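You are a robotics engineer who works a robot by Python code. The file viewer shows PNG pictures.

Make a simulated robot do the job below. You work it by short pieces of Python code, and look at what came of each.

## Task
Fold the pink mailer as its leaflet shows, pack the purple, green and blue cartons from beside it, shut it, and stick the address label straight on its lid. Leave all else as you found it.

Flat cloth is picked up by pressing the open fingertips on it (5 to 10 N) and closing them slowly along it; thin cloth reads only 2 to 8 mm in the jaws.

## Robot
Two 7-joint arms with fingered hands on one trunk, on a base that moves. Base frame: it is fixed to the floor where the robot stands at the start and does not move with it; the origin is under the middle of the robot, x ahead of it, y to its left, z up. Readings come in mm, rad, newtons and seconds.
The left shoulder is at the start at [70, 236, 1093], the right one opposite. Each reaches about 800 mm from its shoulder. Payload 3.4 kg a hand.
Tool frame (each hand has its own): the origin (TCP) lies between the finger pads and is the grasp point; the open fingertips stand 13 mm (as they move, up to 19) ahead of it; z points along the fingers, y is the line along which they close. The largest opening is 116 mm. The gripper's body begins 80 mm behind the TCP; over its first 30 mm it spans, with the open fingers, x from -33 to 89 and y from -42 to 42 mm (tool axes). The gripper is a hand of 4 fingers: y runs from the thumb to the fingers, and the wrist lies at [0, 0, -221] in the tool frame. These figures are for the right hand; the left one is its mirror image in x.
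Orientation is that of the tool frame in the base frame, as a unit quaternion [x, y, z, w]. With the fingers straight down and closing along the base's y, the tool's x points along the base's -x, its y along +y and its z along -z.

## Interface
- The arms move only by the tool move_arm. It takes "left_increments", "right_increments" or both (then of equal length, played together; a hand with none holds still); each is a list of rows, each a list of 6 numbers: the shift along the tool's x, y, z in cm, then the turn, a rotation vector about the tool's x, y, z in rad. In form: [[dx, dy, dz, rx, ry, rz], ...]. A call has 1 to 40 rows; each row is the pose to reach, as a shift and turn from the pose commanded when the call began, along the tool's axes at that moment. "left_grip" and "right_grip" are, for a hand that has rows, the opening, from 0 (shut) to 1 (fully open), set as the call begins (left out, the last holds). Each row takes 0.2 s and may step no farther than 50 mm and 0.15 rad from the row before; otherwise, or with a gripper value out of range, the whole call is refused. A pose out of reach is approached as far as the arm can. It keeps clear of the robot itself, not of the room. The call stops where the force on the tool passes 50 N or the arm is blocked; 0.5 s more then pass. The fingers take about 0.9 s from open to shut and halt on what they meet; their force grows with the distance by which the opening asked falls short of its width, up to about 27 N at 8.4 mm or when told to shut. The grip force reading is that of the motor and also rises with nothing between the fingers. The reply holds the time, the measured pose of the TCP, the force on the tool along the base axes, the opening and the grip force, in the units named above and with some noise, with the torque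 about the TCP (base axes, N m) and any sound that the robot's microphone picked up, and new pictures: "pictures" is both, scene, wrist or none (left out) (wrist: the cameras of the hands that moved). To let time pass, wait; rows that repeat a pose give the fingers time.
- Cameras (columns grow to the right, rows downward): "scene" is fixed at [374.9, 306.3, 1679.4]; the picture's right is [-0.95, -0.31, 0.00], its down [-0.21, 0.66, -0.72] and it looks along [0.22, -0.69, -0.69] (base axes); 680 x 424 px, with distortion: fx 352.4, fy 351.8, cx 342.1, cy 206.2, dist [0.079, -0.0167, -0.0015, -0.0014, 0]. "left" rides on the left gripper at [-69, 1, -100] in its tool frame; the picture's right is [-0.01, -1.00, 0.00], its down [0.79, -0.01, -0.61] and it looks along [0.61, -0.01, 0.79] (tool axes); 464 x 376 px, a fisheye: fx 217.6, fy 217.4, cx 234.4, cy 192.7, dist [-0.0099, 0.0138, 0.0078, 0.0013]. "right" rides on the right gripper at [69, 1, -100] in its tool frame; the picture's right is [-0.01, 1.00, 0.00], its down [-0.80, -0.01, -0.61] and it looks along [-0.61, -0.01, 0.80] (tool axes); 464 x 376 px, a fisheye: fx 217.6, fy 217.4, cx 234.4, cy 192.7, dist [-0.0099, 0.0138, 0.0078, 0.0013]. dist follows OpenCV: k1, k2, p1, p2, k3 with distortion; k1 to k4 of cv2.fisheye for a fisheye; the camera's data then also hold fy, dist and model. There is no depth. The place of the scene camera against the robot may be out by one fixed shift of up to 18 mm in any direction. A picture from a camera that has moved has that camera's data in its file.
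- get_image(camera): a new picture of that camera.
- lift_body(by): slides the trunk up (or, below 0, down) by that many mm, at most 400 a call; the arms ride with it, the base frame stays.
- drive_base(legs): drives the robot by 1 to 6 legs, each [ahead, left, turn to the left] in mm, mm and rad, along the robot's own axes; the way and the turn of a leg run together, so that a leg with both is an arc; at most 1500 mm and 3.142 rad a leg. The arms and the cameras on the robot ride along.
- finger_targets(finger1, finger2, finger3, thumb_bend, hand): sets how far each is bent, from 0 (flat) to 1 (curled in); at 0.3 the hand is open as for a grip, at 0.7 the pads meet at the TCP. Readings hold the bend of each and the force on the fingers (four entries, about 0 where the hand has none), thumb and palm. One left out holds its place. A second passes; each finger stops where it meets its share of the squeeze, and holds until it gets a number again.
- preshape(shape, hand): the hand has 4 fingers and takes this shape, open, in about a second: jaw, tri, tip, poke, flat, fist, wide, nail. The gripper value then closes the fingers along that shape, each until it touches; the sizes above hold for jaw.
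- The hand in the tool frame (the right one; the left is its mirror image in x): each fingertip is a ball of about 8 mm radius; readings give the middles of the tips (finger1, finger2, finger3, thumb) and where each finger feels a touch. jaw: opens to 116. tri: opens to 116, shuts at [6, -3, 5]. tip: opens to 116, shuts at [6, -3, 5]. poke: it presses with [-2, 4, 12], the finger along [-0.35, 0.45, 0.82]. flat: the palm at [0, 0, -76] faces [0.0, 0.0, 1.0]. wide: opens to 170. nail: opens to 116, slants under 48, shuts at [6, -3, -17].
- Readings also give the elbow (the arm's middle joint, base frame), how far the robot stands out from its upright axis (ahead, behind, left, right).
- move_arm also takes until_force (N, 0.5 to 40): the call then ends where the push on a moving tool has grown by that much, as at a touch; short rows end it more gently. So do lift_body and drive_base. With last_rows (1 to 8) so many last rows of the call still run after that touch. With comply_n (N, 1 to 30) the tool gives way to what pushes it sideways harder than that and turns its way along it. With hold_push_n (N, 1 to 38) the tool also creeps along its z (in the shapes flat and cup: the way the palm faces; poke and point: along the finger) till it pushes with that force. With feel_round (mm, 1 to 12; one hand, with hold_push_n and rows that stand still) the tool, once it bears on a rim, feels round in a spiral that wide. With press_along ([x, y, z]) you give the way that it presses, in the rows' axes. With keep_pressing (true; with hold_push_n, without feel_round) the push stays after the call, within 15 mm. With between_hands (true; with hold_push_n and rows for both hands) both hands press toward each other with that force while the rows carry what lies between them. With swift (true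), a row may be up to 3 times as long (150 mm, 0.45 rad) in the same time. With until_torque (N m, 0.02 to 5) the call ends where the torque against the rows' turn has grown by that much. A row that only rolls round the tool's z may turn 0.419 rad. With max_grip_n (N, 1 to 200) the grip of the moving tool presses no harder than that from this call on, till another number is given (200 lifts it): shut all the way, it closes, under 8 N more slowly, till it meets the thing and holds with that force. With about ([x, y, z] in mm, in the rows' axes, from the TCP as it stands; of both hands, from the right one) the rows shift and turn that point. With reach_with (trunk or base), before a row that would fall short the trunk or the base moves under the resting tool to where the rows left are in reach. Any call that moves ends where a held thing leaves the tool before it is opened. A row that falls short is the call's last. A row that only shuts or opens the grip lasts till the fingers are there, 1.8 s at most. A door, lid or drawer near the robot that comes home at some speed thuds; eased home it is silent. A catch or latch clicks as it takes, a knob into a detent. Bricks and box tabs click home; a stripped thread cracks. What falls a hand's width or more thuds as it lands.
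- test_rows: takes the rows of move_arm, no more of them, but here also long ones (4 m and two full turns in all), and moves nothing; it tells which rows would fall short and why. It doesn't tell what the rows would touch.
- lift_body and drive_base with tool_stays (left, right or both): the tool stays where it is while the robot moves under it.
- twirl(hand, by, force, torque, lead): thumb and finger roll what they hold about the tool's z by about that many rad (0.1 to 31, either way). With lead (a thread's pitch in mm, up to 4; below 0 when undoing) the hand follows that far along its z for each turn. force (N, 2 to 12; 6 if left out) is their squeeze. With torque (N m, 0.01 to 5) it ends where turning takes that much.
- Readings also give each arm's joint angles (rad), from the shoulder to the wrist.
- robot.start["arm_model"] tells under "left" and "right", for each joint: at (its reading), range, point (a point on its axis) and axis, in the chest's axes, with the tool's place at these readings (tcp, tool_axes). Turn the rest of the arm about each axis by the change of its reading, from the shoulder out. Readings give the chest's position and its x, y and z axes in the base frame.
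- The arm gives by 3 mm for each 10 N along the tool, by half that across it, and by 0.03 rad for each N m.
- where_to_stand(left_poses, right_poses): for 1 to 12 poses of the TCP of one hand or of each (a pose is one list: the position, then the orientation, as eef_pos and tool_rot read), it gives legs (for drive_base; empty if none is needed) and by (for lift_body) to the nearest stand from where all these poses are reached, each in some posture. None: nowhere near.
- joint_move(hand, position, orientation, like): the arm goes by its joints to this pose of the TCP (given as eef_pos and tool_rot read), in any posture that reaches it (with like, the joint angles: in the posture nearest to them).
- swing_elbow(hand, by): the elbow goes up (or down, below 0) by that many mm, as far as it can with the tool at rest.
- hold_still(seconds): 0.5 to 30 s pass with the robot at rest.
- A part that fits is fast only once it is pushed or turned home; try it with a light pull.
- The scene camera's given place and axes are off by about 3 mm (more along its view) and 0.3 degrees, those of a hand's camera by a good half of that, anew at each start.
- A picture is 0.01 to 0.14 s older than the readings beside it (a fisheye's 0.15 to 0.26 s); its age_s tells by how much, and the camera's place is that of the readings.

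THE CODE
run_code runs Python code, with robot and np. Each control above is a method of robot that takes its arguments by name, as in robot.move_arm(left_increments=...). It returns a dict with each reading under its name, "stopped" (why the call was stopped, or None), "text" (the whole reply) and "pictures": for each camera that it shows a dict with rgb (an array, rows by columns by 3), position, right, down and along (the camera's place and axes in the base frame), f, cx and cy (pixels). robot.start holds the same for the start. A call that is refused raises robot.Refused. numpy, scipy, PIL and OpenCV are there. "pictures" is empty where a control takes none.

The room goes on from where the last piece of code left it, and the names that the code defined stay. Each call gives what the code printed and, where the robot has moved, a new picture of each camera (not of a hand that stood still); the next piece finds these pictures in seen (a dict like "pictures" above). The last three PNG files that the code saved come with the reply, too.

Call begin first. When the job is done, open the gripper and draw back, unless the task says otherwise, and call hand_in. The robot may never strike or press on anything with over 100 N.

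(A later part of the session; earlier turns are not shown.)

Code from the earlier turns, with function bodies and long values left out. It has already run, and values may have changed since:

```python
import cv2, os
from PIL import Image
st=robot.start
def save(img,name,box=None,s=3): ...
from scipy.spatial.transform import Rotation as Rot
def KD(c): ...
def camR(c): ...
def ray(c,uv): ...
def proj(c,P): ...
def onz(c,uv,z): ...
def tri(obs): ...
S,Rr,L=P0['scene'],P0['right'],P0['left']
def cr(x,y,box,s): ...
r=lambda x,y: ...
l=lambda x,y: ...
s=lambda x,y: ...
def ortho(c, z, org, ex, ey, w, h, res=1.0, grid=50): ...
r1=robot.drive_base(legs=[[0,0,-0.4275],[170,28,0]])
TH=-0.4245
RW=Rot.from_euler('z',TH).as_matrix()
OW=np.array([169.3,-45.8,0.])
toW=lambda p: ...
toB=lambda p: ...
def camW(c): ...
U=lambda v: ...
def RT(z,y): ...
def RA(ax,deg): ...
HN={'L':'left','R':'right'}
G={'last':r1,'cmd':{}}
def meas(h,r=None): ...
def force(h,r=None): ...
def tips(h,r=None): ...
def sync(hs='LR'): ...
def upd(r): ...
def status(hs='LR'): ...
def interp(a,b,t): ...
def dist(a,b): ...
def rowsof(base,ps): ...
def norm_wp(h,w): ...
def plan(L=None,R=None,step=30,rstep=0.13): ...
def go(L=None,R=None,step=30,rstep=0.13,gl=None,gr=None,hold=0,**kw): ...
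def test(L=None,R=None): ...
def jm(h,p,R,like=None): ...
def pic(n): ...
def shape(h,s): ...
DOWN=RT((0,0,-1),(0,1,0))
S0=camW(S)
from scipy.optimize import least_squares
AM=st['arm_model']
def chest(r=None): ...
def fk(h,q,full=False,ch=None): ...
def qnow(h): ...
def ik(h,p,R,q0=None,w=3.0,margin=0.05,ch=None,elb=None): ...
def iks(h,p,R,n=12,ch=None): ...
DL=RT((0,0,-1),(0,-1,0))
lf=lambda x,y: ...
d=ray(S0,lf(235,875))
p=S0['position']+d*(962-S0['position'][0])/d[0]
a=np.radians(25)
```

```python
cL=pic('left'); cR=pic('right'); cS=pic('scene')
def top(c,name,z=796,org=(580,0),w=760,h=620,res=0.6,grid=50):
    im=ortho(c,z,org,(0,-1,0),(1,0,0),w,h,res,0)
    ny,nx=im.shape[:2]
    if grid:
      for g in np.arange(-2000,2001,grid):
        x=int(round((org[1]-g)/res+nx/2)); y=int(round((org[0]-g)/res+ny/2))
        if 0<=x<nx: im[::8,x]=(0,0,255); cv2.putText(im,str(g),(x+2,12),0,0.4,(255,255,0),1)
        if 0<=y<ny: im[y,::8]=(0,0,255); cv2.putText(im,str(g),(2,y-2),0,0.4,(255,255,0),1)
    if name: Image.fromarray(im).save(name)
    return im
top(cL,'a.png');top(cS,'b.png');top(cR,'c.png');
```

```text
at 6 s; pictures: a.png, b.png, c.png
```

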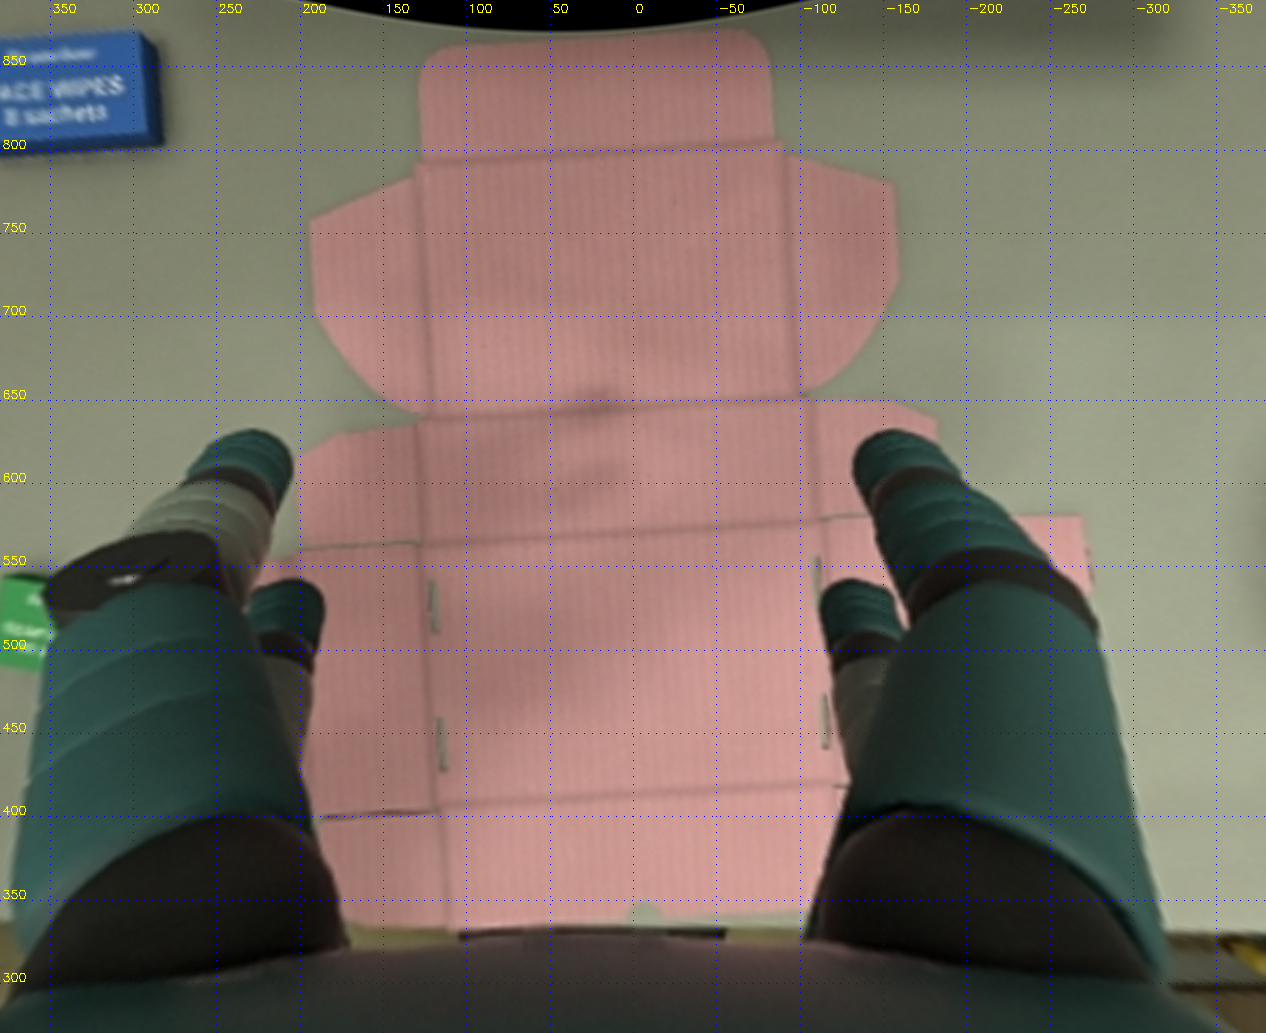

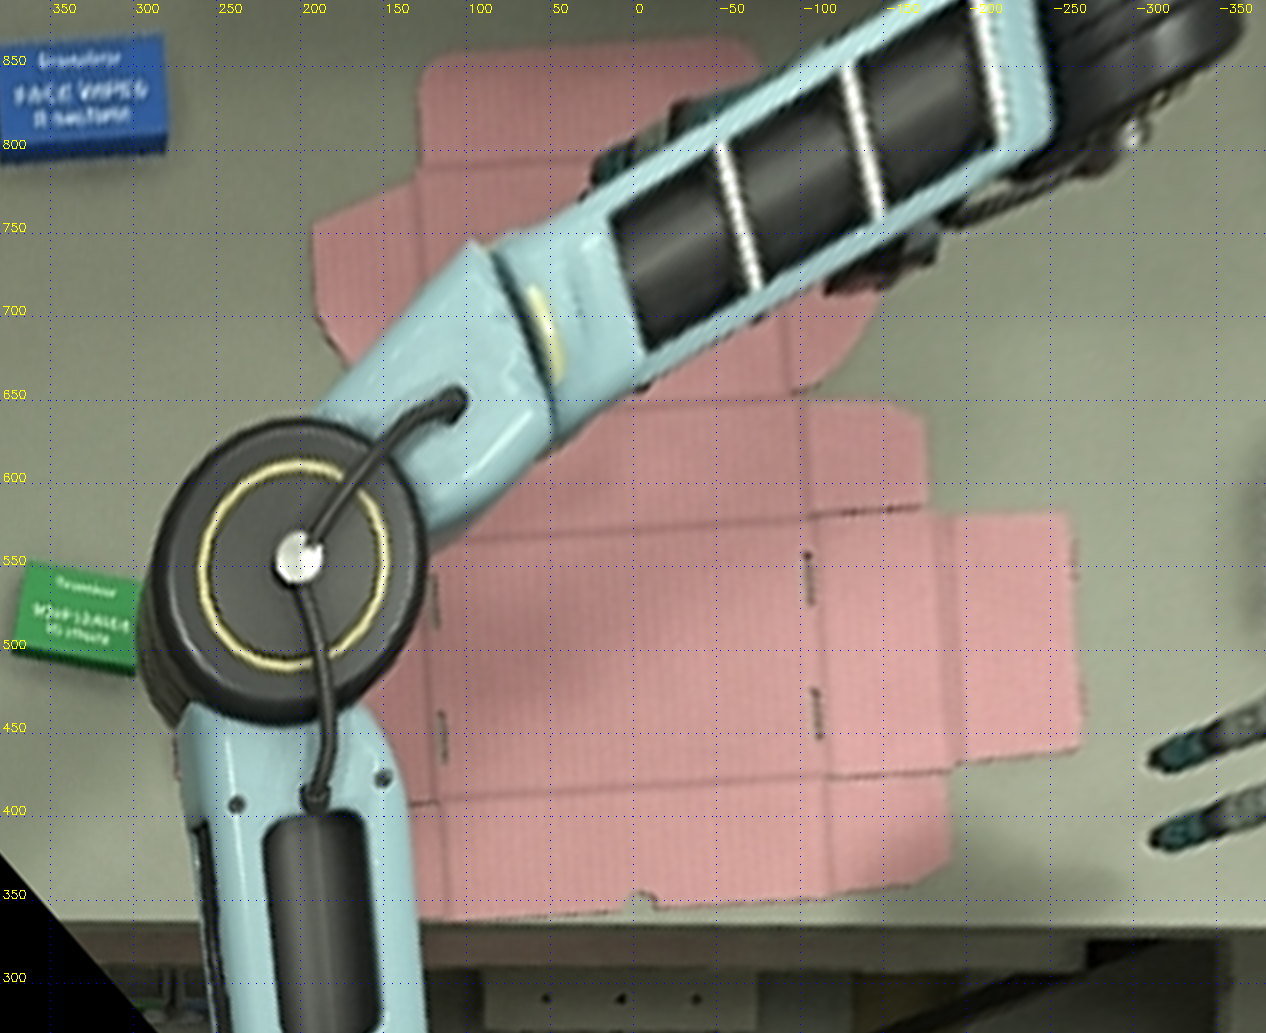

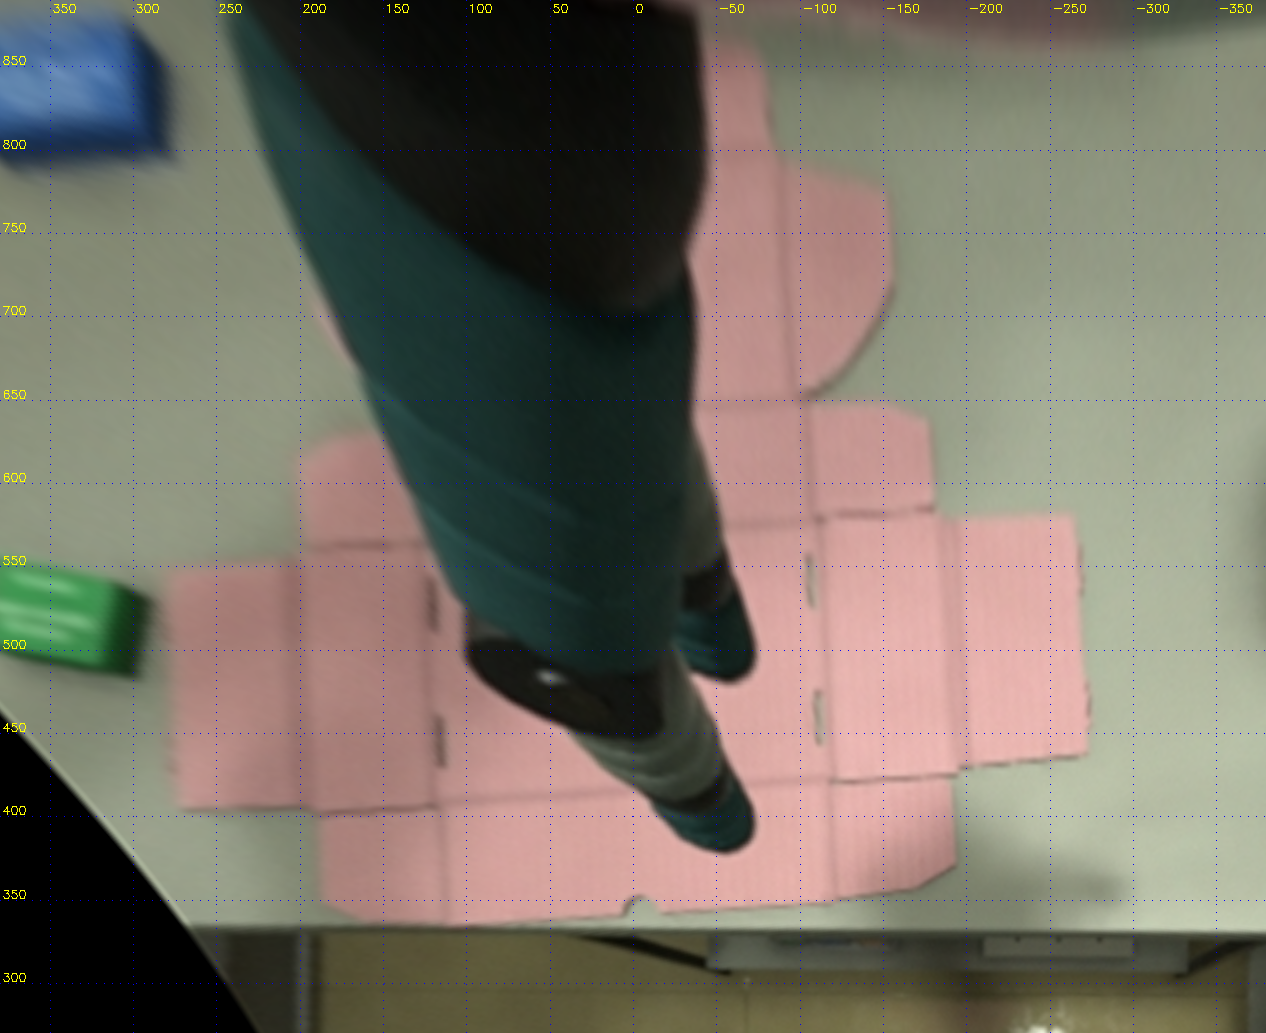

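```python
a=np.radians(50)
go(L=((540,20,960),DOWN))
go(R=((400,-30,960),RT((np.sin(a),0.1,-np.cos(a)),(0,1,0))))
status()
ims=[];ims2=[]
for sh,g in(('jaw',1),('jaw',0),('nail',0.6),('nail',0),('poke',None),('flat',None),('tip',0),('fist',None)):
    shape('L',sh)
    if g is not None: go(L=G['cmd']['L'],gl=g,hold=3)
    print(sh,g,G['last']['left_fingertips'],G['last']['left_bend'],G['last']['left_grip_width'])
    c=pic('right'); im=c['rgb'][60:300,130:370].copy(); im=cv2.resize(im,None,fx=1.6,fy=1.6,interpolation=cv2.INTER_CUBIC); cv2.putText(im,f'{sh} {g}',(5,20),0,0.7,(255,255,0),2); ims.append(im)
    c=pic('left'); im=c['rgb'].copy(); cv2.putText(im,f'{sh} {g}',(5,20),0,0.7,(255,255,0),2); ims2.append(im)
Image.fromarray(np.vstack([np.hstack(ims[:4]),np.hstack(ims[4:])])).save('a.png')
Image.fromarray(np.vstack([np.hstack(ims2[:4]),np.hstack(ims2[4:])])).save('b.png')
```

```text
!! right hand out of reach, approached as far as the arm can: row 5 (row 5: joint 2, 4, 7 at its end (1 is at the shoulder); short by 22.0 mm and 0.087 rad)
   off R 102.6 0.417
L p [538.5  21.4 960.9] z [0.0, 0.0, -1.0] y [-0.0, 1.0, 0.0] F [ 0.9 -0.3 -0.2] w 115.6 ff [0.0, 0.0, 0.0, 0.0, 0.1, 0.0] q [1.71, 0.16, -1.49, 1.1, -1.49, 1.72, -0.61] elb [ 336.3  250.2 1136. ] err [-1.5  1.4  0.9]
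R p [ 367.  -124.9  980.5] z [0.44, 0.05, -0.9] y [-0.03, 1.0, 0.04] F [-0.1 -0.5  0.6] w 116.0 ff [0.1, 0.0, 0.0, 0.0, 0.1, 0.0] q [-0.21, 2.55, 0.72, 2.49, -1.24, 0.84, 3.02] elb [ 138.9 -373.1 1322. ] err [0. 0. 0.]
jaw 1 [[-19.1, 65.9, 5.2], [18.9, 66.4, 5.0], [19.2, -66.2, 4.8], [-19.1, -66.4, 4.8]] [0.3, 0.3, 0.3, 0.3] 115.6
jaw 0 [[-18.8, 7.0, 3.7], [19.3, 4.8, 2.9], [19.3, -4.9, 2.7], [-19.1, -2.7, 2.5]] [0.7, 0.72, 0.72, 0.7] 0.1
nail 0.6 [[-19.0, 41.7, 2.7], [18.3, 42.5, 2.6], [19.0, -42.4, 2.3], [-18.5, -43.5, 3.0]] [0.47, 0.46, 0.46, 0.48] 69.8
nail 0 [[-18.4, 7.1, -19.9], [18.8, 4.1, -18.2], [18.7, -4.7, -17.4], [-19.1, -2.8, -20.1]] [0.76, 0.77, 0.77, 0.58] 0.1
poke None [[-19.0, 12.6, -17.1], [18.0, 11.8, -17.4], [18.7, -11.2, -19.1], [-1.8, 2.5, 6.3]] [0.72, 0.73, 0.73, 0.21] 0.1
flat None [[-19.4, 17.3, 13.1], [19.3, 10.7, 13.3], [19.0, -10.6, 13.1], [-8.7, 18.3, 3.4]] [0.6, 0.64, 0.64, 0.0] 0.1
tip 0 [[-18.4, 7.0, 5.0], [19.3, 3.9, 3.8], [19.1, -4.8, 4.4], [-17.4, -1.8, 3.6]] [0.7, 0.72, 0.71, 0.7] 0.1
fist None [[-19.7, -19.9, -4.0], [18.6, 6.7, 11.0], [19.4, -1.9, 8.9], [-18.1, -25.6, 13.5]] [0.83, 0.68, 0.71, 0.7] 0.1
at 36 s; pictures: scene, right, left, a.png, b.png
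```

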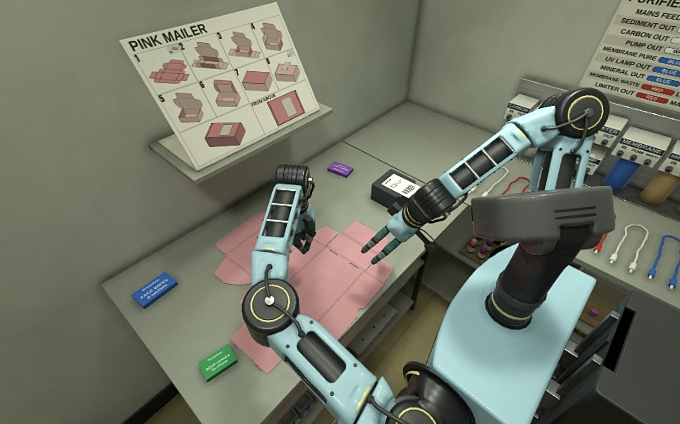

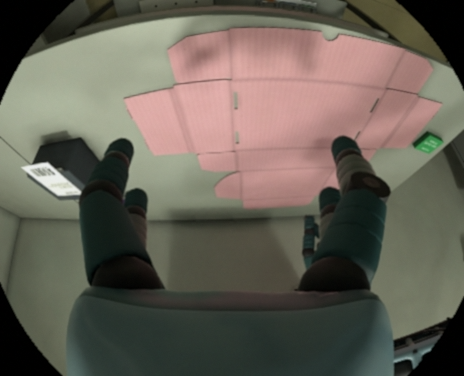

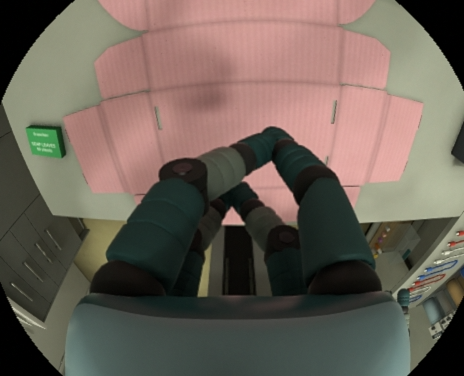

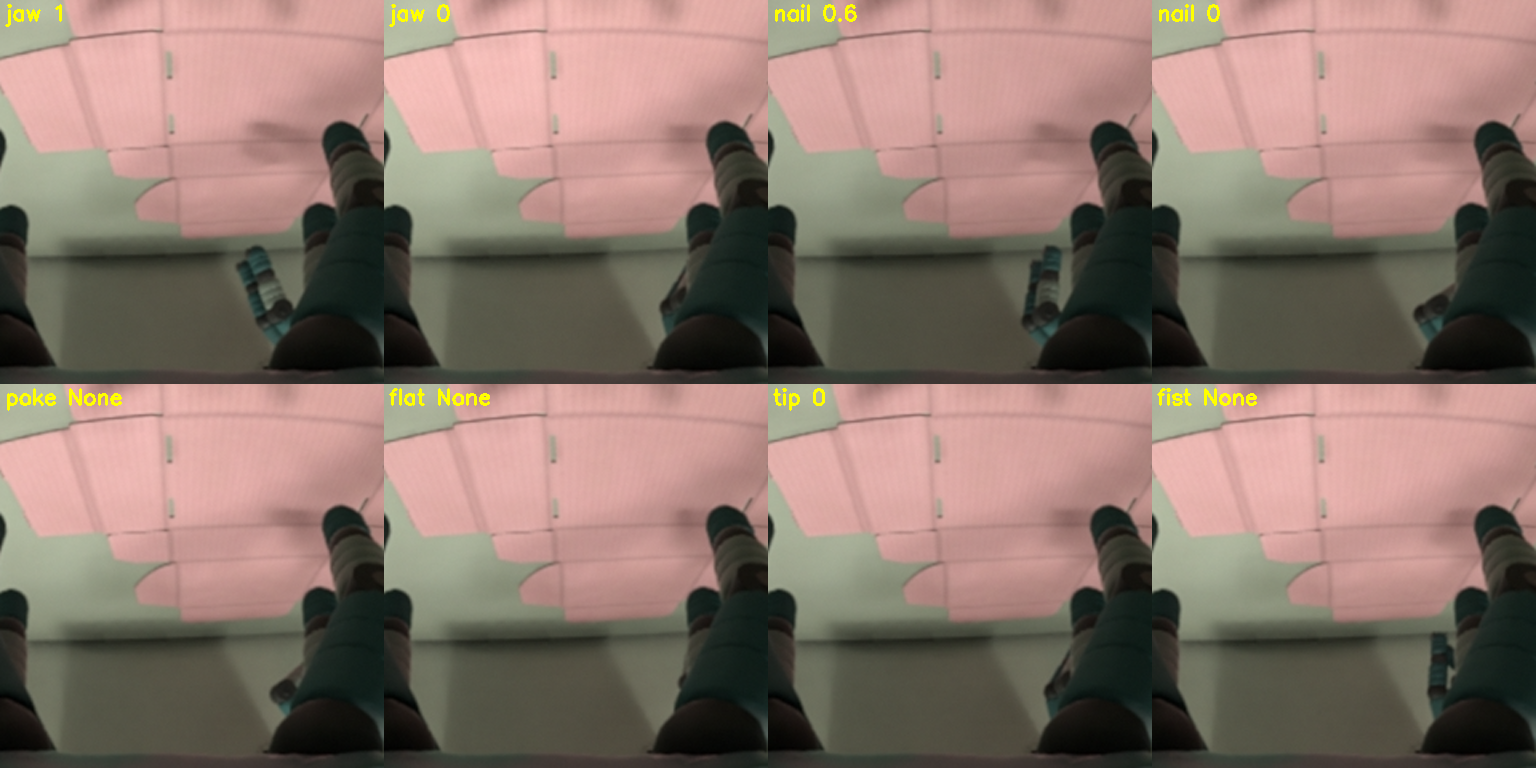

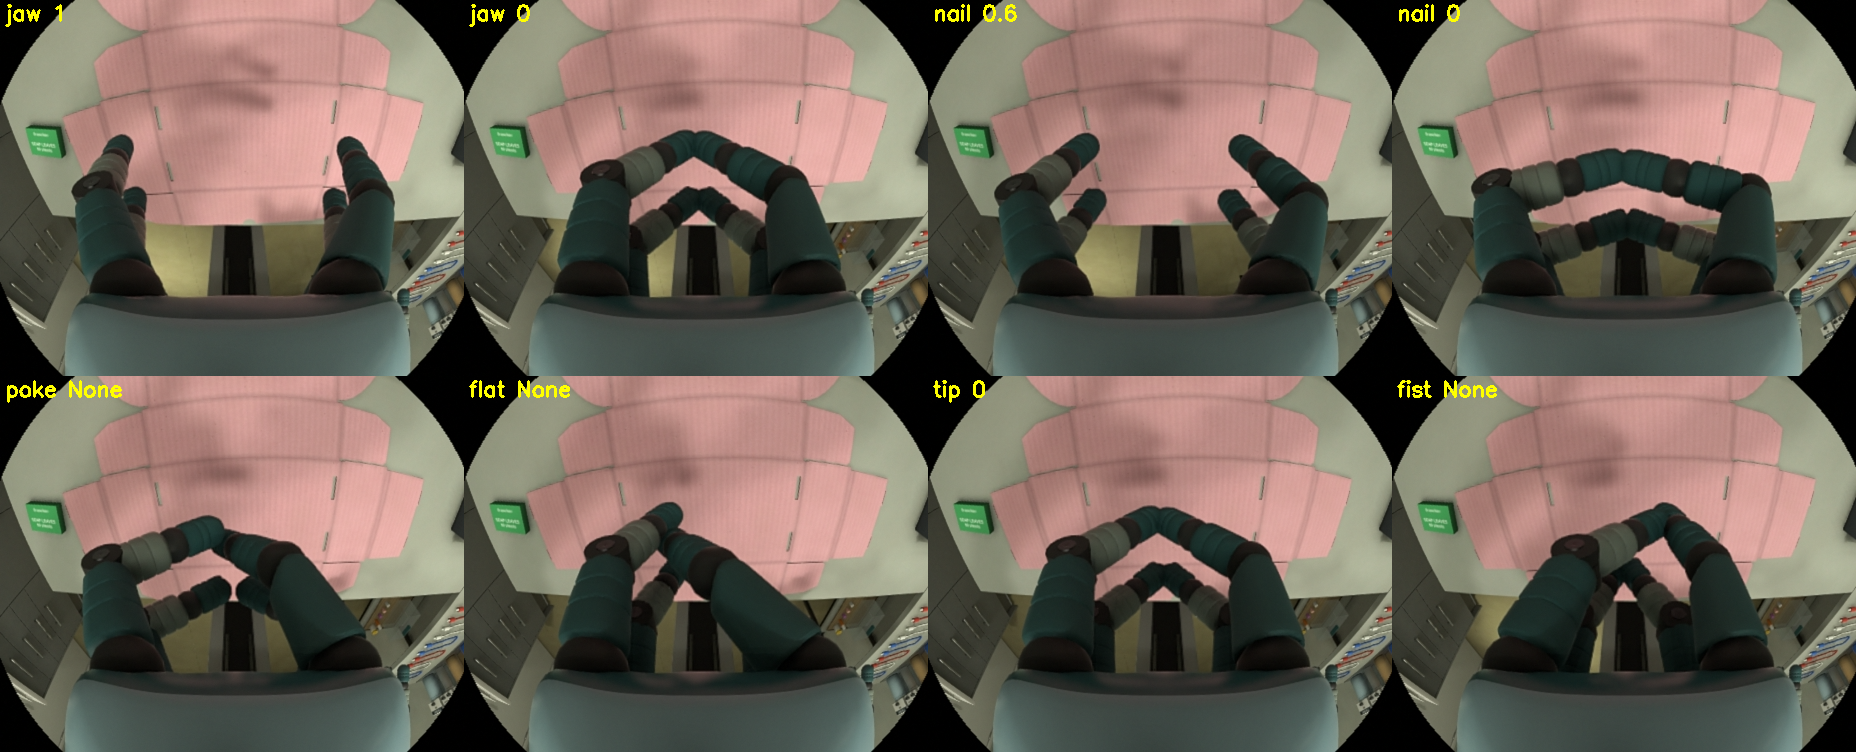

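```python
def OR(h,z,c):
    z=U(z); c=np.array(c,float); c=U(c-z*(c@z)); x=c if h=='R' else -c
    return np.stack([x,np.cross(z,x),z],1)
c=pic('left'); p,R=meas('L')
def intool(uv,x=-19):
    o=R.T@(c['position']-p); d=R.T@ray(c,uv); return o+d*(x-o[0])/d[0]
for n,pts in dict(jaw1=[(120,148),(113,162),(100,190),(118,278)],jaw0=[(224,141),(205,152),(141,182),(130,278)],nail06=[(160,146),(140,162),(93,192),(120,278)],nail0=[(220,163),(181,178),(103,190),(122,278)],thumb1=[(348,148),(353,160),(372,192),(345,278)]).items():
    print(n,[intool(u) for u in pts])
shape('L','jaw')
go(R=((340,-230,1000),DOWN))
for o in iks('R',(420,-200,1000),OR('R',(0,0,-1),(1,0,0))): print(o)
go(R=[((380,-230,1000),OR('R',(0,0,-1),(0,-1,0))),((420,-220,980),OR('R',(0,0,-1),(1,0,0)))])
status()
shape('R','nail'); go(R=G['cmd']['R'],gr=0.3,hold=3); print(G['last']['right_fingertips'])
c=pic('right'); save(c['rgb'],'a.png',(60,90,400,300),4)
```

```text
jaw1 [array([-19. ,  67.4,   6.4]), array([-19. ,  63.4, -10.5]), array([-19. ,  57.9, -34.9]), array([-19. ,  31.7, -74.5])]
jaw0 [array([-19. ,   5.8,  10.5]), array([-19. ,  14.8,  -3. ]), array([-19. ,  39.5, -29.3]), array([-19. ,  28.1, -74. ])]
nail06 [array([-19. ,  41.3,   5.8]), array([-19. ,  46.7, -11.8]), array([-19. ,  61. , -36.3]), array([-19. ,  31.1, -74.4])]
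nail0 [array([-19. ,   6.7, -14.3]), array([-19. ,  22.3, -26.6]), array([-19. ,  56.3, -34.9]), array([-19. ,  30.5, -74.4])]
thumb1 [array([-19. , -67.9,   8.1]), array([-19. , -63.6,  -7. ]), array([-19. , -59.5, -35.5]), array([-19. , -29.6, -74.2])]
(np.float64(0.05), [1.57, 0.88, -1.15, 1.93, -1.42, 1.96, -0.5], [260.0, -431.0, 1103.0])
(np.float64(0.05), [1.56, 0.88, -1.15, 1.92, 1.72, -1.96, 2.64], [260.0, -431.0, 1103.0])
(np.float64(0.05), [1.56, 0.88, -1.15, 1.92, 1.72, -1.96, 2.64], [260.0, -431.0, 1103.0])
(np.float64(0.05), [-0.44, 2.52, 0.61, 1.93, 2.35, -1.27, 2.3], [187.0, -383.0, 1292.0])
(np.float64(0.05), [-0.44, 2.52, 0.61, 1.93, -0.79, 1.27, -0.84], [186.0, -383.0, 1292.0])
(np.float64(0.05), [-0.44, 2.52, 0.61, 1.93, -0.79, 1.27, -0.84], [186.0, -383.0, 1292.0])
(np.float64(0.05), [-0.44, 2.52, 0.61, 1.93, -0.79, 1.27, -0.84], [186.0, -383.0, 1292.0])
L p [538.4  21.  961. ] z [0.0, 0.0, -1.0] y [-0.0, 1.0, 0.0] F [-0.3 -0.   0.7] w 115.7 ff [0.0, 0.1, 0.1, 0.0, 0.0, 0.0] q [1.71, 0.16, -1.49, 1.11, -1.49, 1.72, -0.61] elb [ 340.   250.5 1135.7] err [-1.6  1.   1. ]
R p [ 417.3 -220.3  980. ] z [-0.0, 0.01, -1.0] y [0.0, -1.0, -0.01] F [ 0.5  0.6 -0.1] w 116.0 ff [0.0, 0.1, 0.1, 0.0, 0.1, 0.0] q [-0.76, 2.21, 0.99, 1.98, -1.12, 1.48, -0.68] elb [ 205.  -443.3 1215.7] err [-2.7 -0.3  0. ]
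[[18.7, 25.2, -17.1], [-19.0, 25.3, -16.7], [-18.7, -24.7, -17.3], [19.1, -24.7, -17.0]]
at 47 s; pictures: scene, right, left, a.png
```

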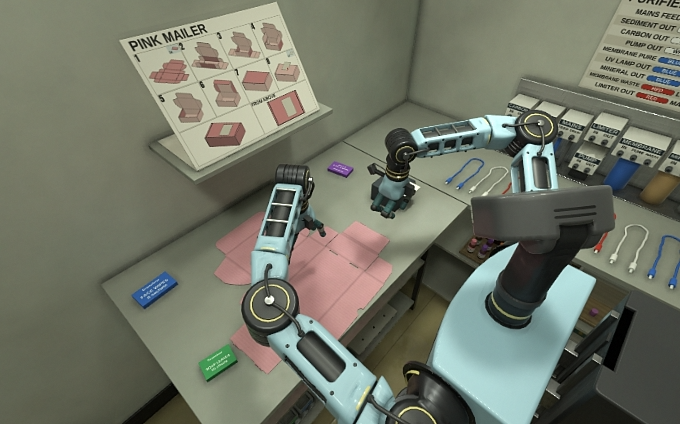

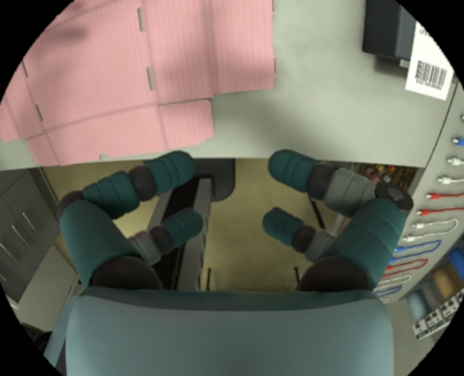

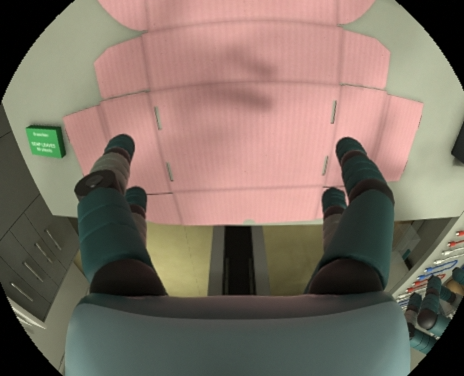

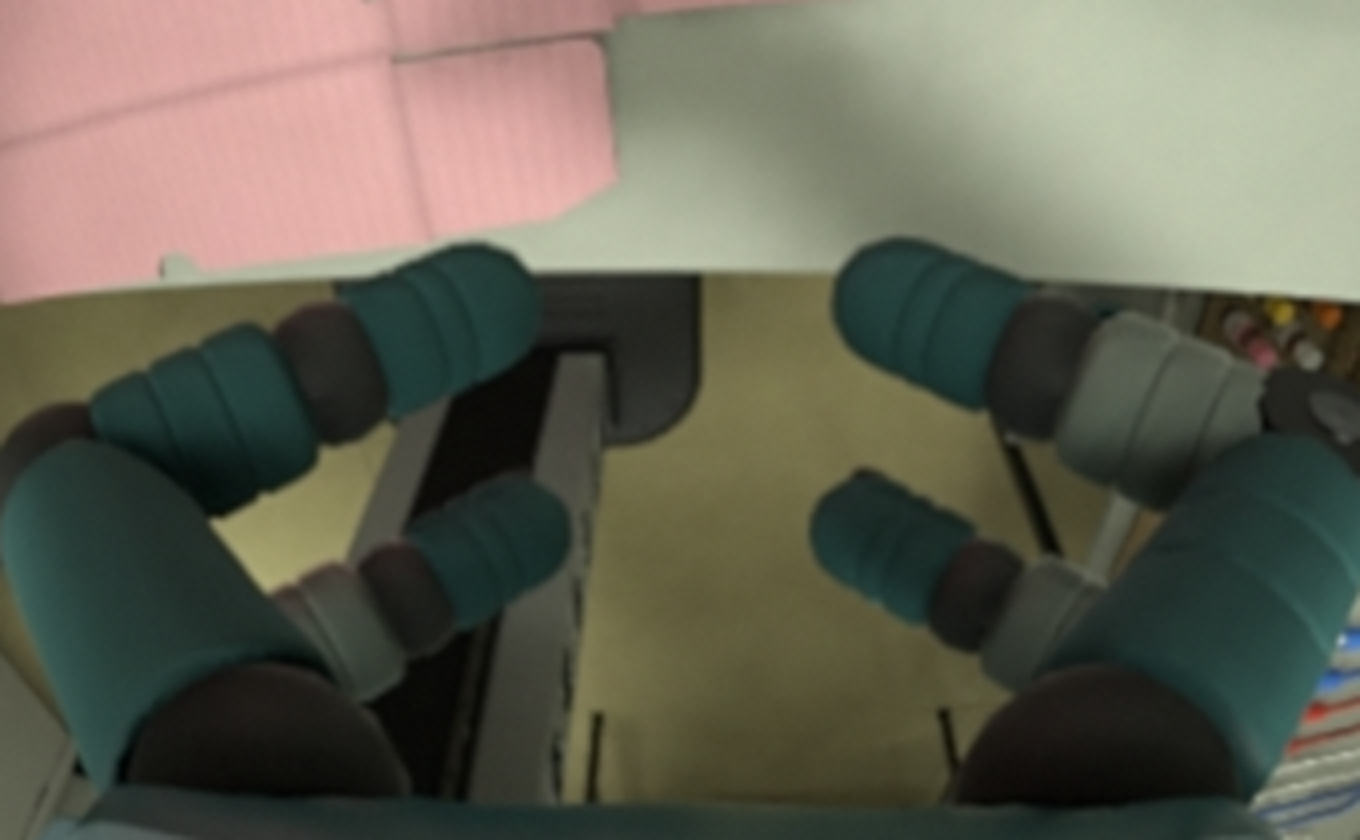

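```python
upd(robot.lift_body(by=80)); sync()
DR=OR('R',(0,0,-1),(1,0,0)); DL=OR('L',(0,0,-1),(1,0,0))
go(L=((480,120,1000),DL))
o=[x for x in iks('R',(420,-280,1040),DR) if x[1][1]<1.57 and x[1][5]>0]; print(o[:2])
try:
    jm('R',(420,-280,1040),DR,like=[1.9,0.8,-1.6,1.9,-1.3,1.6,-0.5])
except Exception as e: print(e)
status(); print(chest()[0])
```

```text
[(np.float64(0.16), [1.51, 1.15, -1.22, 1.98, -1.48, 1.85, -0.74], [203.0, -475.0, 1175.0]), (np.float64(0.05), [1.27, 1.1, -0.94, 1.98, -1.55, 1.96, -0.73], [210.0, -469.0, 1147.0])]
L p [479.1 118.8 999.8] z [0.0, -0.0, -1.0] y [0.0, 1.0, -0.0] F [-0.4  0.2  0.3] w 115.7 ff [0.1, 0.0, 0.0, 0.0, 0.1, 0.0] q [1.56, 0.62, -1.48, 1.7, -1.57, 1.66, -0.49] elb [ 302.4  368.9 1194.1] err [-0.9 -1.2 -0.2]
R p [ 420.4 -280.3 1039.7] z [0.0, 0.0, -1.0] y [-0.0, -1.0, -0.0] F [ 0.4 -0.5  0. ] w 33.6 ff [0.0, 0.0, 0.0, 0.0, 0.0, 0.0] q [1.27, 1.14, -1.01, 2.0, -1.57, 1.88, -0.74] elb [ 202.3 -474.4 1170.9] err [0. 0. 0.]
[   0.3   -1.1 1194.5]
at 54 s; pictures: scene, right, left
```

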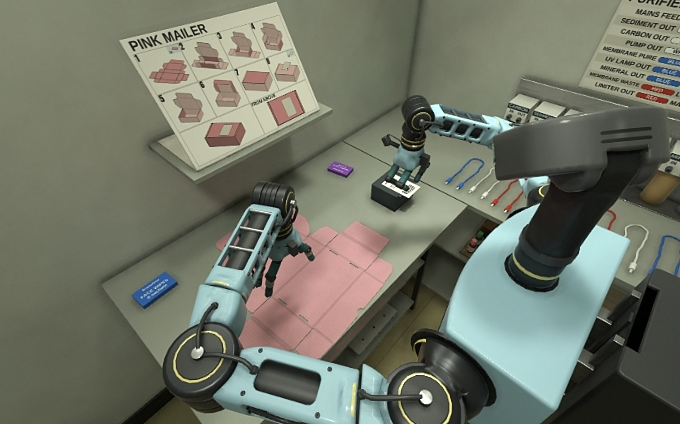

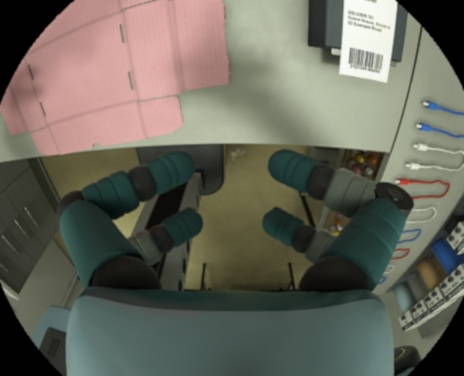

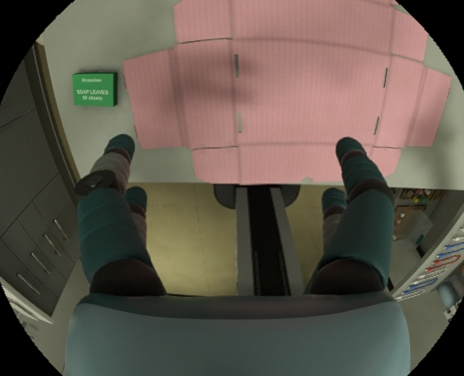

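```python
RB=RA((0,0,1),3.3)
go(L=((493,20,840),RB@DL),R=((500,-280,900),RB@DR),gl=0.65)
go(L=(493,20,800),step=4,until_force=4)
status('L'); print(tips('L'))
go(R=(500,-310,820))
go(R=(500,-310,775),step=3,until_force=3)
status('R'); print(tips('R')); print(G['last']['text'])
```

```text
!! stopped in row 8 (left hand): the force on the tool changed by as much as was asked; the commanded pose now lies on the row's line, as far along as the tool got
   STOP stopped in row 8 (left hand): the force on the tool changed by as much as was asked; the commanded pose now lies on the row's line, as far along as the tool got
L p [493.3  20.2 816.1] z [0.0, -0.0, -1.0] y [-0.05, 1.0, -0.0] F [-0.1  0.7 -0.5] w 75.1 ff [0.0, 0.0, 0.1, 0.1, 0.0, 0.0] q [1.27, 0.22, -1.66, 1.27, -1.81, 1.34, -0.43] elb [ 330.6  269.5 1111.6] err [0. 0. 0.]
[[509.2  67.2 811.2]
 [472.8  65.3 810.7]
 [475.7 -26.6 811.1]
 [513.4 -24.7 812.2]]
   !! stopped in row 12 (right hand): the force on the tool changed by as much as was asked; the commanded pose now lies on the row's line, as far along as the tool got
   STOP stopped in row 12 (right hand): the force on the tool changed by as much as was asked; the commanded pose now lies on the row's line, as far along as the tool got
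R p [ 499.  -310.9  791.1] z [-0.0, -0.01, -1.0] y [0.05, -1.0, 0.01] F [-0.1  0.   1.3] w 34.2 ff [0.1, 0.0, 0.1, 0.1, 1.3, 0.0] q [0.95, 0.89, -1.24, 1.44, -1.94, 1.36, -1.1] elb [ 231.1 -432.6 1090.3] err [0. 0. 0.]
[[ 519.1 -334.9  808.3]
 [ 481.4 -337.1  808. ]
 [ 479.  -287.1  808.3]
 [ 516.8 -285.1  807.9]]
time: 62.6
left_eef_pos: [626.9, -231.7, 816.9]
left_tool_rot: [0.185, 0.983, -0.002, 0.002]
left_wrist_force: [-0.6, -0.1, 0.0]
left_torque: [0.02, 0.01, 0.01]
left_grip_width: 75.0
left_finger_force: 0.0
left_shape: jaw
left_bend: [0.44, 0.44, 0.44, 0.44]
left_finger forces: [0.0, 0.4, 0.1, 0.0, 0.0, 0.0]
left_fingertips: [[-18.3, 46.2, 4.8], [18.1, 46.2, 5.2], [20.0, -45.8, 5.1], [-17.7, -45.8, 4.1]]
left_touch: [-, [22.5, 49.1, 12.9], -, -]
left_joint angles: [1.274, 0.223, -1.655, 1.267, -1.813, 1.34, -0.433]
left_elbow: [578.8, 62.0, 1113.3]
right_eef_pos: [496.0, -534.6, 791.1]
right_tool_rot: [0.983, -0.184, -0.001, 0.003]
right_wrist_force: [-0.1, 0.1, 1.3]
right_torque: [0.05, -0.03, -0.01]
right_grip_width: 34.2
right_finger_force: 0.0
right_shape: nail
right_bend: [0.61, 0.61, 0.62, 0.48]
right_finger forces: [0.1, 0.0, 0.1, 0.1, 1.3, 0.0]
right_fingertips: [[18.7, 25.2, -17.1], [-19.0, 25.3, -16.7], [-18.7, -24.7, -17.3], [19.1, -24.7, -17.0]]
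right_touch: [-, -, -, [19.9, -23.9, -8.3]]
right_joint angles: [0.948, 0.892, -1.243, 1.443, -1.936, 1.358, -1.101]
right_elbow: [201.7, -535.2, 1090.3]
right joints allow a turn about the tool's z of: [4.189, -1.92]
trunk travel left (down, up): [-702.0, 238.0]
robot x, y, heading: [169.3, -45.8, -0.426]
stands out: [599.0, 263.0, 334.0, 503.0]
chest position: [168.1, -45.6, 1195.3]
chest axes: [[0.9104, -0.4137, -0.0028], [0.4137, 0.9104, 0.0011], [0.0021, -0.0022, 1.0]]
stopped in row 12 (right hand): the force on the tool changed by as much as was asked; the commanded pose now lies on the row's line, as far along as the tool got
at 63 s; pictures: scene, right, left
```

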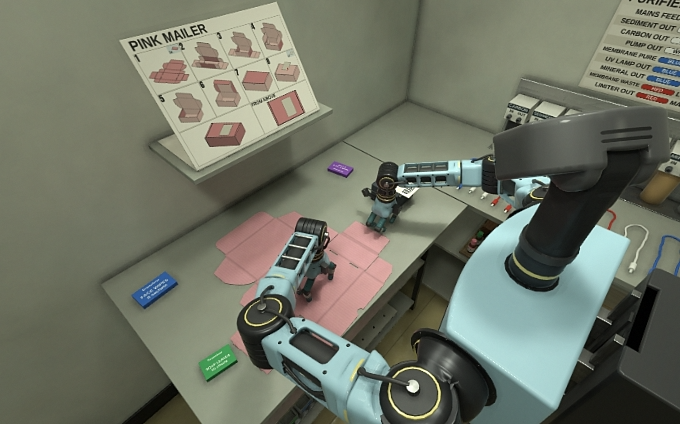

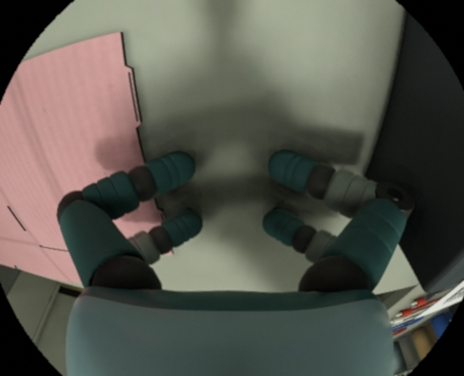

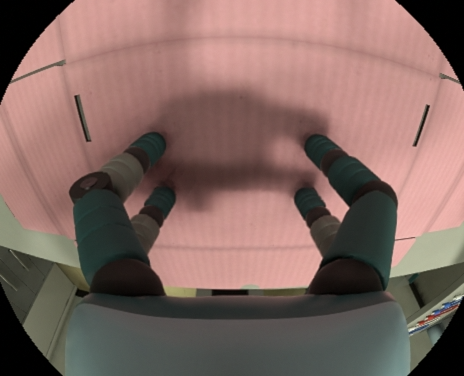

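```python
ZT=800
print('printer',[onz(S0,s(*p),800) for p in((1180,287),(1087,238))])
c=pic('right'); print('printer edge',onz(c,(402,20),800),onz(c,(370,170),800),'flap edge',onz(c,(122,33),802),onz(c,(138,128),802),onz(c,(170,252),802))
def press(h,n=10,k=4):
    return go(**{h:G['cmd'][h]},hold=k,hold_push_n=n,keep_pressing=True)
def at(h,tp,R,off):  # TCP pose so that tool point off is at tp
    return (np.array(tp,float)-R@np.array(off,float),R)
go(R=(500,-305,815))
press('L',10); status('L')
Rn=RB@RA((1,0,0),12)@DR
print(Rn[:,2])
offN=(0,25.2,-17)
go(R=at('R',(505,-285,820),Rn,offN))
go(R=at('R',(505,-285,800),Rn,offN),step=2,until_force=2)
status('R'); print(tips('R'))
```

```text
printer [array([ 505.1, -384.7,  800. ]), array([ 606.9, -379.9,  800. ])]
printer edge [ 596.7 -382.2  800. ] [ 515.6 -388.1  800. ] flap edge [ 577.3 -262.6  802. ] [ 533.6 -265.7  802. ] [ 443.4 -268.6  802. ]
L p [493.8  18.8 816.6] z [0.0, -0.0, -1.0] y [-0.05, 1.0, -0.0] F [-0.3  0.5  9.8] w 74.4 ff [2.7, 2.5, 5.0, 0.1, 0.2, 0.0] q [1.27, 0.22, -1.66, 1.25, -1.81, 1.34, -0.44] elb [ 325.1  266.3 1112.9] err [0. 0. 0.]
[-0.   0.2 -1. ]
   !! stopped in row 9 (right hand): the force on the tool changed by as much as was asked; the commanded pose now lies on the row's line, as far along as the tool got
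   STOP stopped in row 9 (right hand): the force on the tool changed by as much as was asked; the commanded pose now lies on the row's line, as far along as the tool got
R p [ 502.  -256.6  797.1] z [-0.01, 0.2, -0.98] y [0.05, -0.98, -0.2] F [0.3 0.3 0. ] w 35.5 ff [0.2, 0.2, 0.0, 0.0, 0.0, 0.0] q [0.92, 0.85, -1.18, 1.41, -1.78, 1.3, -1.16] elb [ 231.5 -423.8 1080.5] err [0. 0. 0.]
[[ 522.3 -283.7  808.6]
 [ 484.7 -285.8  808.4]
 [ 482.3 -237.   819.1]
 [ 520.1 -234.9  818.7]]
at 68 s; pictures: scene, right
```

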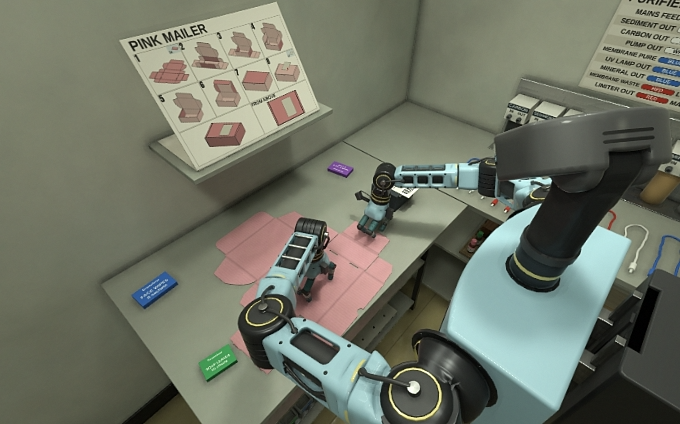

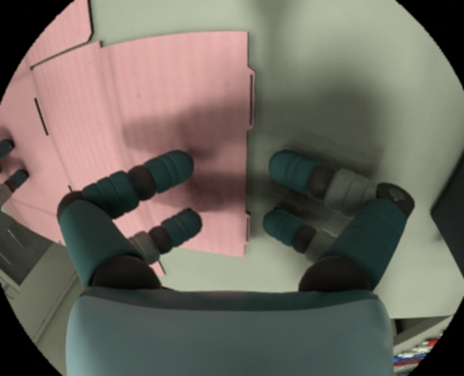

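```python
p,R=G['cmd']['R']; p=p-np.array([0,0,1.0])
for dy in (8,13,17,21,26):
    go(R=(p+RB@np.array([0,dy,0]),R),step=2)
    print(dy,force('R'),force('L'),G['last']['right_finger forces'],G['last'].get('right_touch'),tips('R')[:2].ravel())
    if abs(force('R')[1])>7: break
```

```text
8 [ 0.2 -0.4  3.1] [ 0.   0.7 11. ] [1.8, 1.1, 0.0, 0.0, 0.1, 0.0] [[19.9, 23.0, -7.8], [-17.0, 23.2, -7.4], None, None] [ 523.1 -275.2  807.5  484.7 -279.2  809.2]
13 [ 0.  -1.3  5.1] [ 0.2  0.5 10.3] [3.6, 1.5, 0.0, 0.0, 0.0, 0.0] [[19.3, 23.6, -8.5], [-18.9, 23.8, -7.6], None, None] [ 524.2 -272.2  807.6  485.8 -274.1  807.5]
17 [ 0.4 -3.6  5.5] [ 2.2 -0.1 11.1] [2.3, 5.3, 0.0, 0.1, 0.0, 0.0] [[20.1, 25.2, -7.2], [-19.6, 23.9, -7.7], None, None] [ 522.7 -271.1  808.5  484.9 -272.6  807.5]
21 [ 0.3 -7.5  5.6] [-0.3  2.5 10.3] [0.1, 12.7, 0.0, 0.0, 0.0, 0.0] [None, [-19.9, 24.7, -7.5], None, None] [ 520.3 -267.4  809.3  483.8 -270.6  808. ]
at 72 s; pictures: scene, right
```

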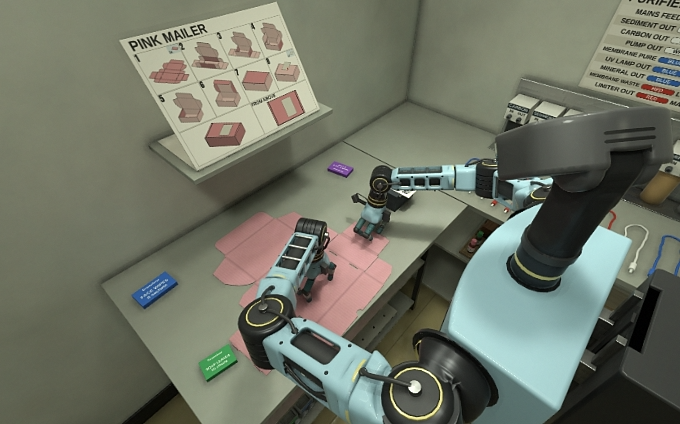

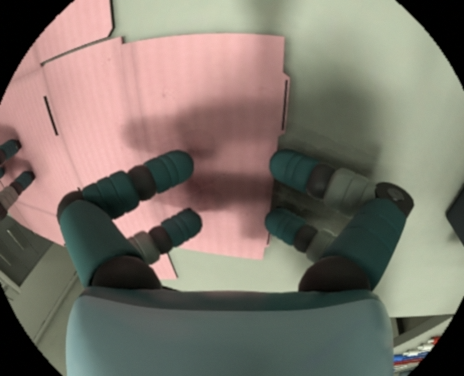

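```python
p,R=G['cmd']['R']
for dz in (3,6,10,15):
    go(R=(p+np.array([0,0,dz]),R),step=1.5)
    print(dz,force('R'),force('L'),G['last']['right_finger forces'],G['last'].get('right_touch'),tips('R')[:2].ravel())
```

```text
3 [-0.1 -7.2 -0.3] [-1.5  3.4  9.8] [0.1, 7.3, 0.0, 0.0, 0.1, 0.0] [None, [-23.6, 24.9, -6.6], None, None] [ 520.5 -265.1  809.5  483.9 -268.3  808.2]
6 [ 1.3 -5.5 -0.3] [-1.   3.4  8.9] [0.0, 6.0, 0.0, 0.0, 0.1, 0.0] [None, [-23.1, 24.2, -7.2], None, None] [ 520.7 -266.3  812.3  483.9 -269.4  813.3]
10 [ 1.  -4.1 -0.1] [-0.2  1.9 11.8] [0.0, 3.4, 0.0, 0.0, 0.0, 0.0] [None, [-22.9, 23.4, -8.7], None, None] [ 520.8 -265.4  816.3  484.  -268.6  817.3]
15 [-0.9 -2.4 -0.7] [ 1.   0.8 10. ] [0.0, 2.7, 0.1, 0.1, 0.1, 0.0] [None, [-22.7, 22.5, -7.6], None, None] [ 520.4 -265.6  821.1  483.5 -266.9  821.9]
at 77 s; pictures: scene, right
```

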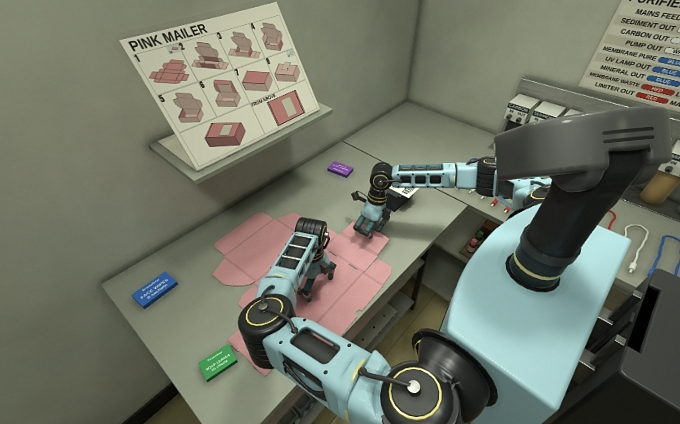

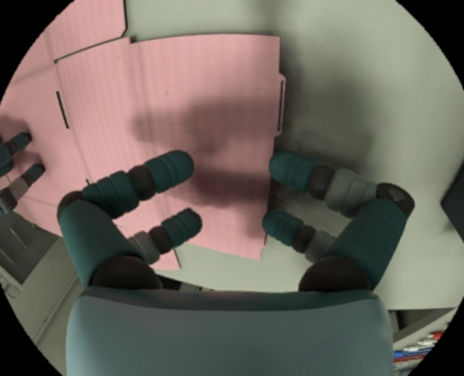

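```python
p,R=G['cmd']['R']; cp=p+R@np.array([-22.7,22.5,-7.6]); print(cp)
hy=np.array([cp[0],-114.5,801.]); v=cp-hy; th0=np.degrees(np.arctan2(v[2],-v[1])); rad=np.linalg.norm(v); print(th0,rad)
for th in (8,13,19,25,32,40):
    t=np.radians(th); q=hy+(rad-1.0)*np.array([0,-np.cos(t),np.sin(t)])
    go(R=(p+q-cp,R),step=4,hold=2)
    print(th,force('R'),force('L'),G['last']['right_finger forces'],G['last'].get('right_touch'))
    if sum(G['last']['right_finger forces'])<0.5: break
```

```text
[ 479.5 -260.4  814. ]
5.107348917538109 146.50315600464745
8 [ 0.1 -0.   1.1] [ 0.5  1.8 11.5] [0.0, 0.0, 0.0, 0.1, 0.1, 0.1] None
at 79 s; pictures: scene, right
```

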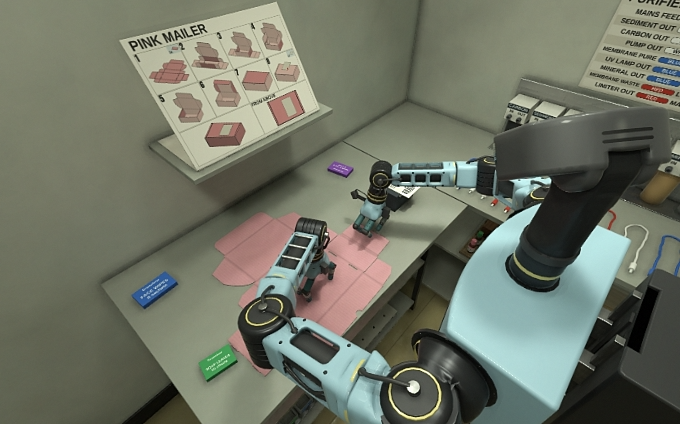

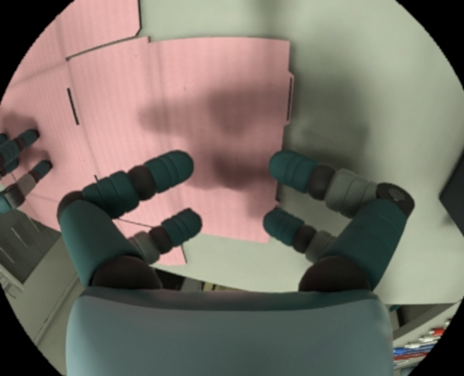

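```python
p,R=G['cmd']['R']
go(R=[(p+np.array([0,0,40]),R),((450,-260,960),DR)])
a=np.radians(25)
sync('L'); go(L=[G['cmd']['L'][0]+np.array([0,0,40]),((500,10,990),OR('L',(np.sin(a),0,-np.cos(a)),(1,0,0)))],gl=1)
go(L=G['cmd']['L'],hold=3)
cL=pic('left'); status()
top(cL,'a.png',z=802.5,org=(590,0),w=680,h=600,res=0.5)
```

```text
L p [499.7  11.4 988.6] z [0.43, -0.0, -0.9] y [-0.0, 1.0, -0.0] F [-0.6  0.9  0.6] w 115.4 ff [0.0, 0.0, 0.0, 0.0, 0.0, 0.1] q [1.57, 0.38, -1.59, 1.81, -2.01, 1.49, -0.11] elb [ 332.5  310.1 1195.1] err [-0.3  1.4 -1.4]
R p [ 450.7 -260.   958.4] z [0.0, 0.0, -1.0] y [0.01, -1.0, -0.0] F [-0.6 -0.6 -0.6] w 35.4 ff [0.0, 0.0, 0.0, 0.0, 0.0, 0.0] q [1.14, 1.03, -1.1, 1.91, -1.75, 1.72, -0.77] elb [ 218.5 -457.3 1138.6] err [ 0.7 -0.  -1.6]
at 84 s; pictures: scene, right, left, a.png
```

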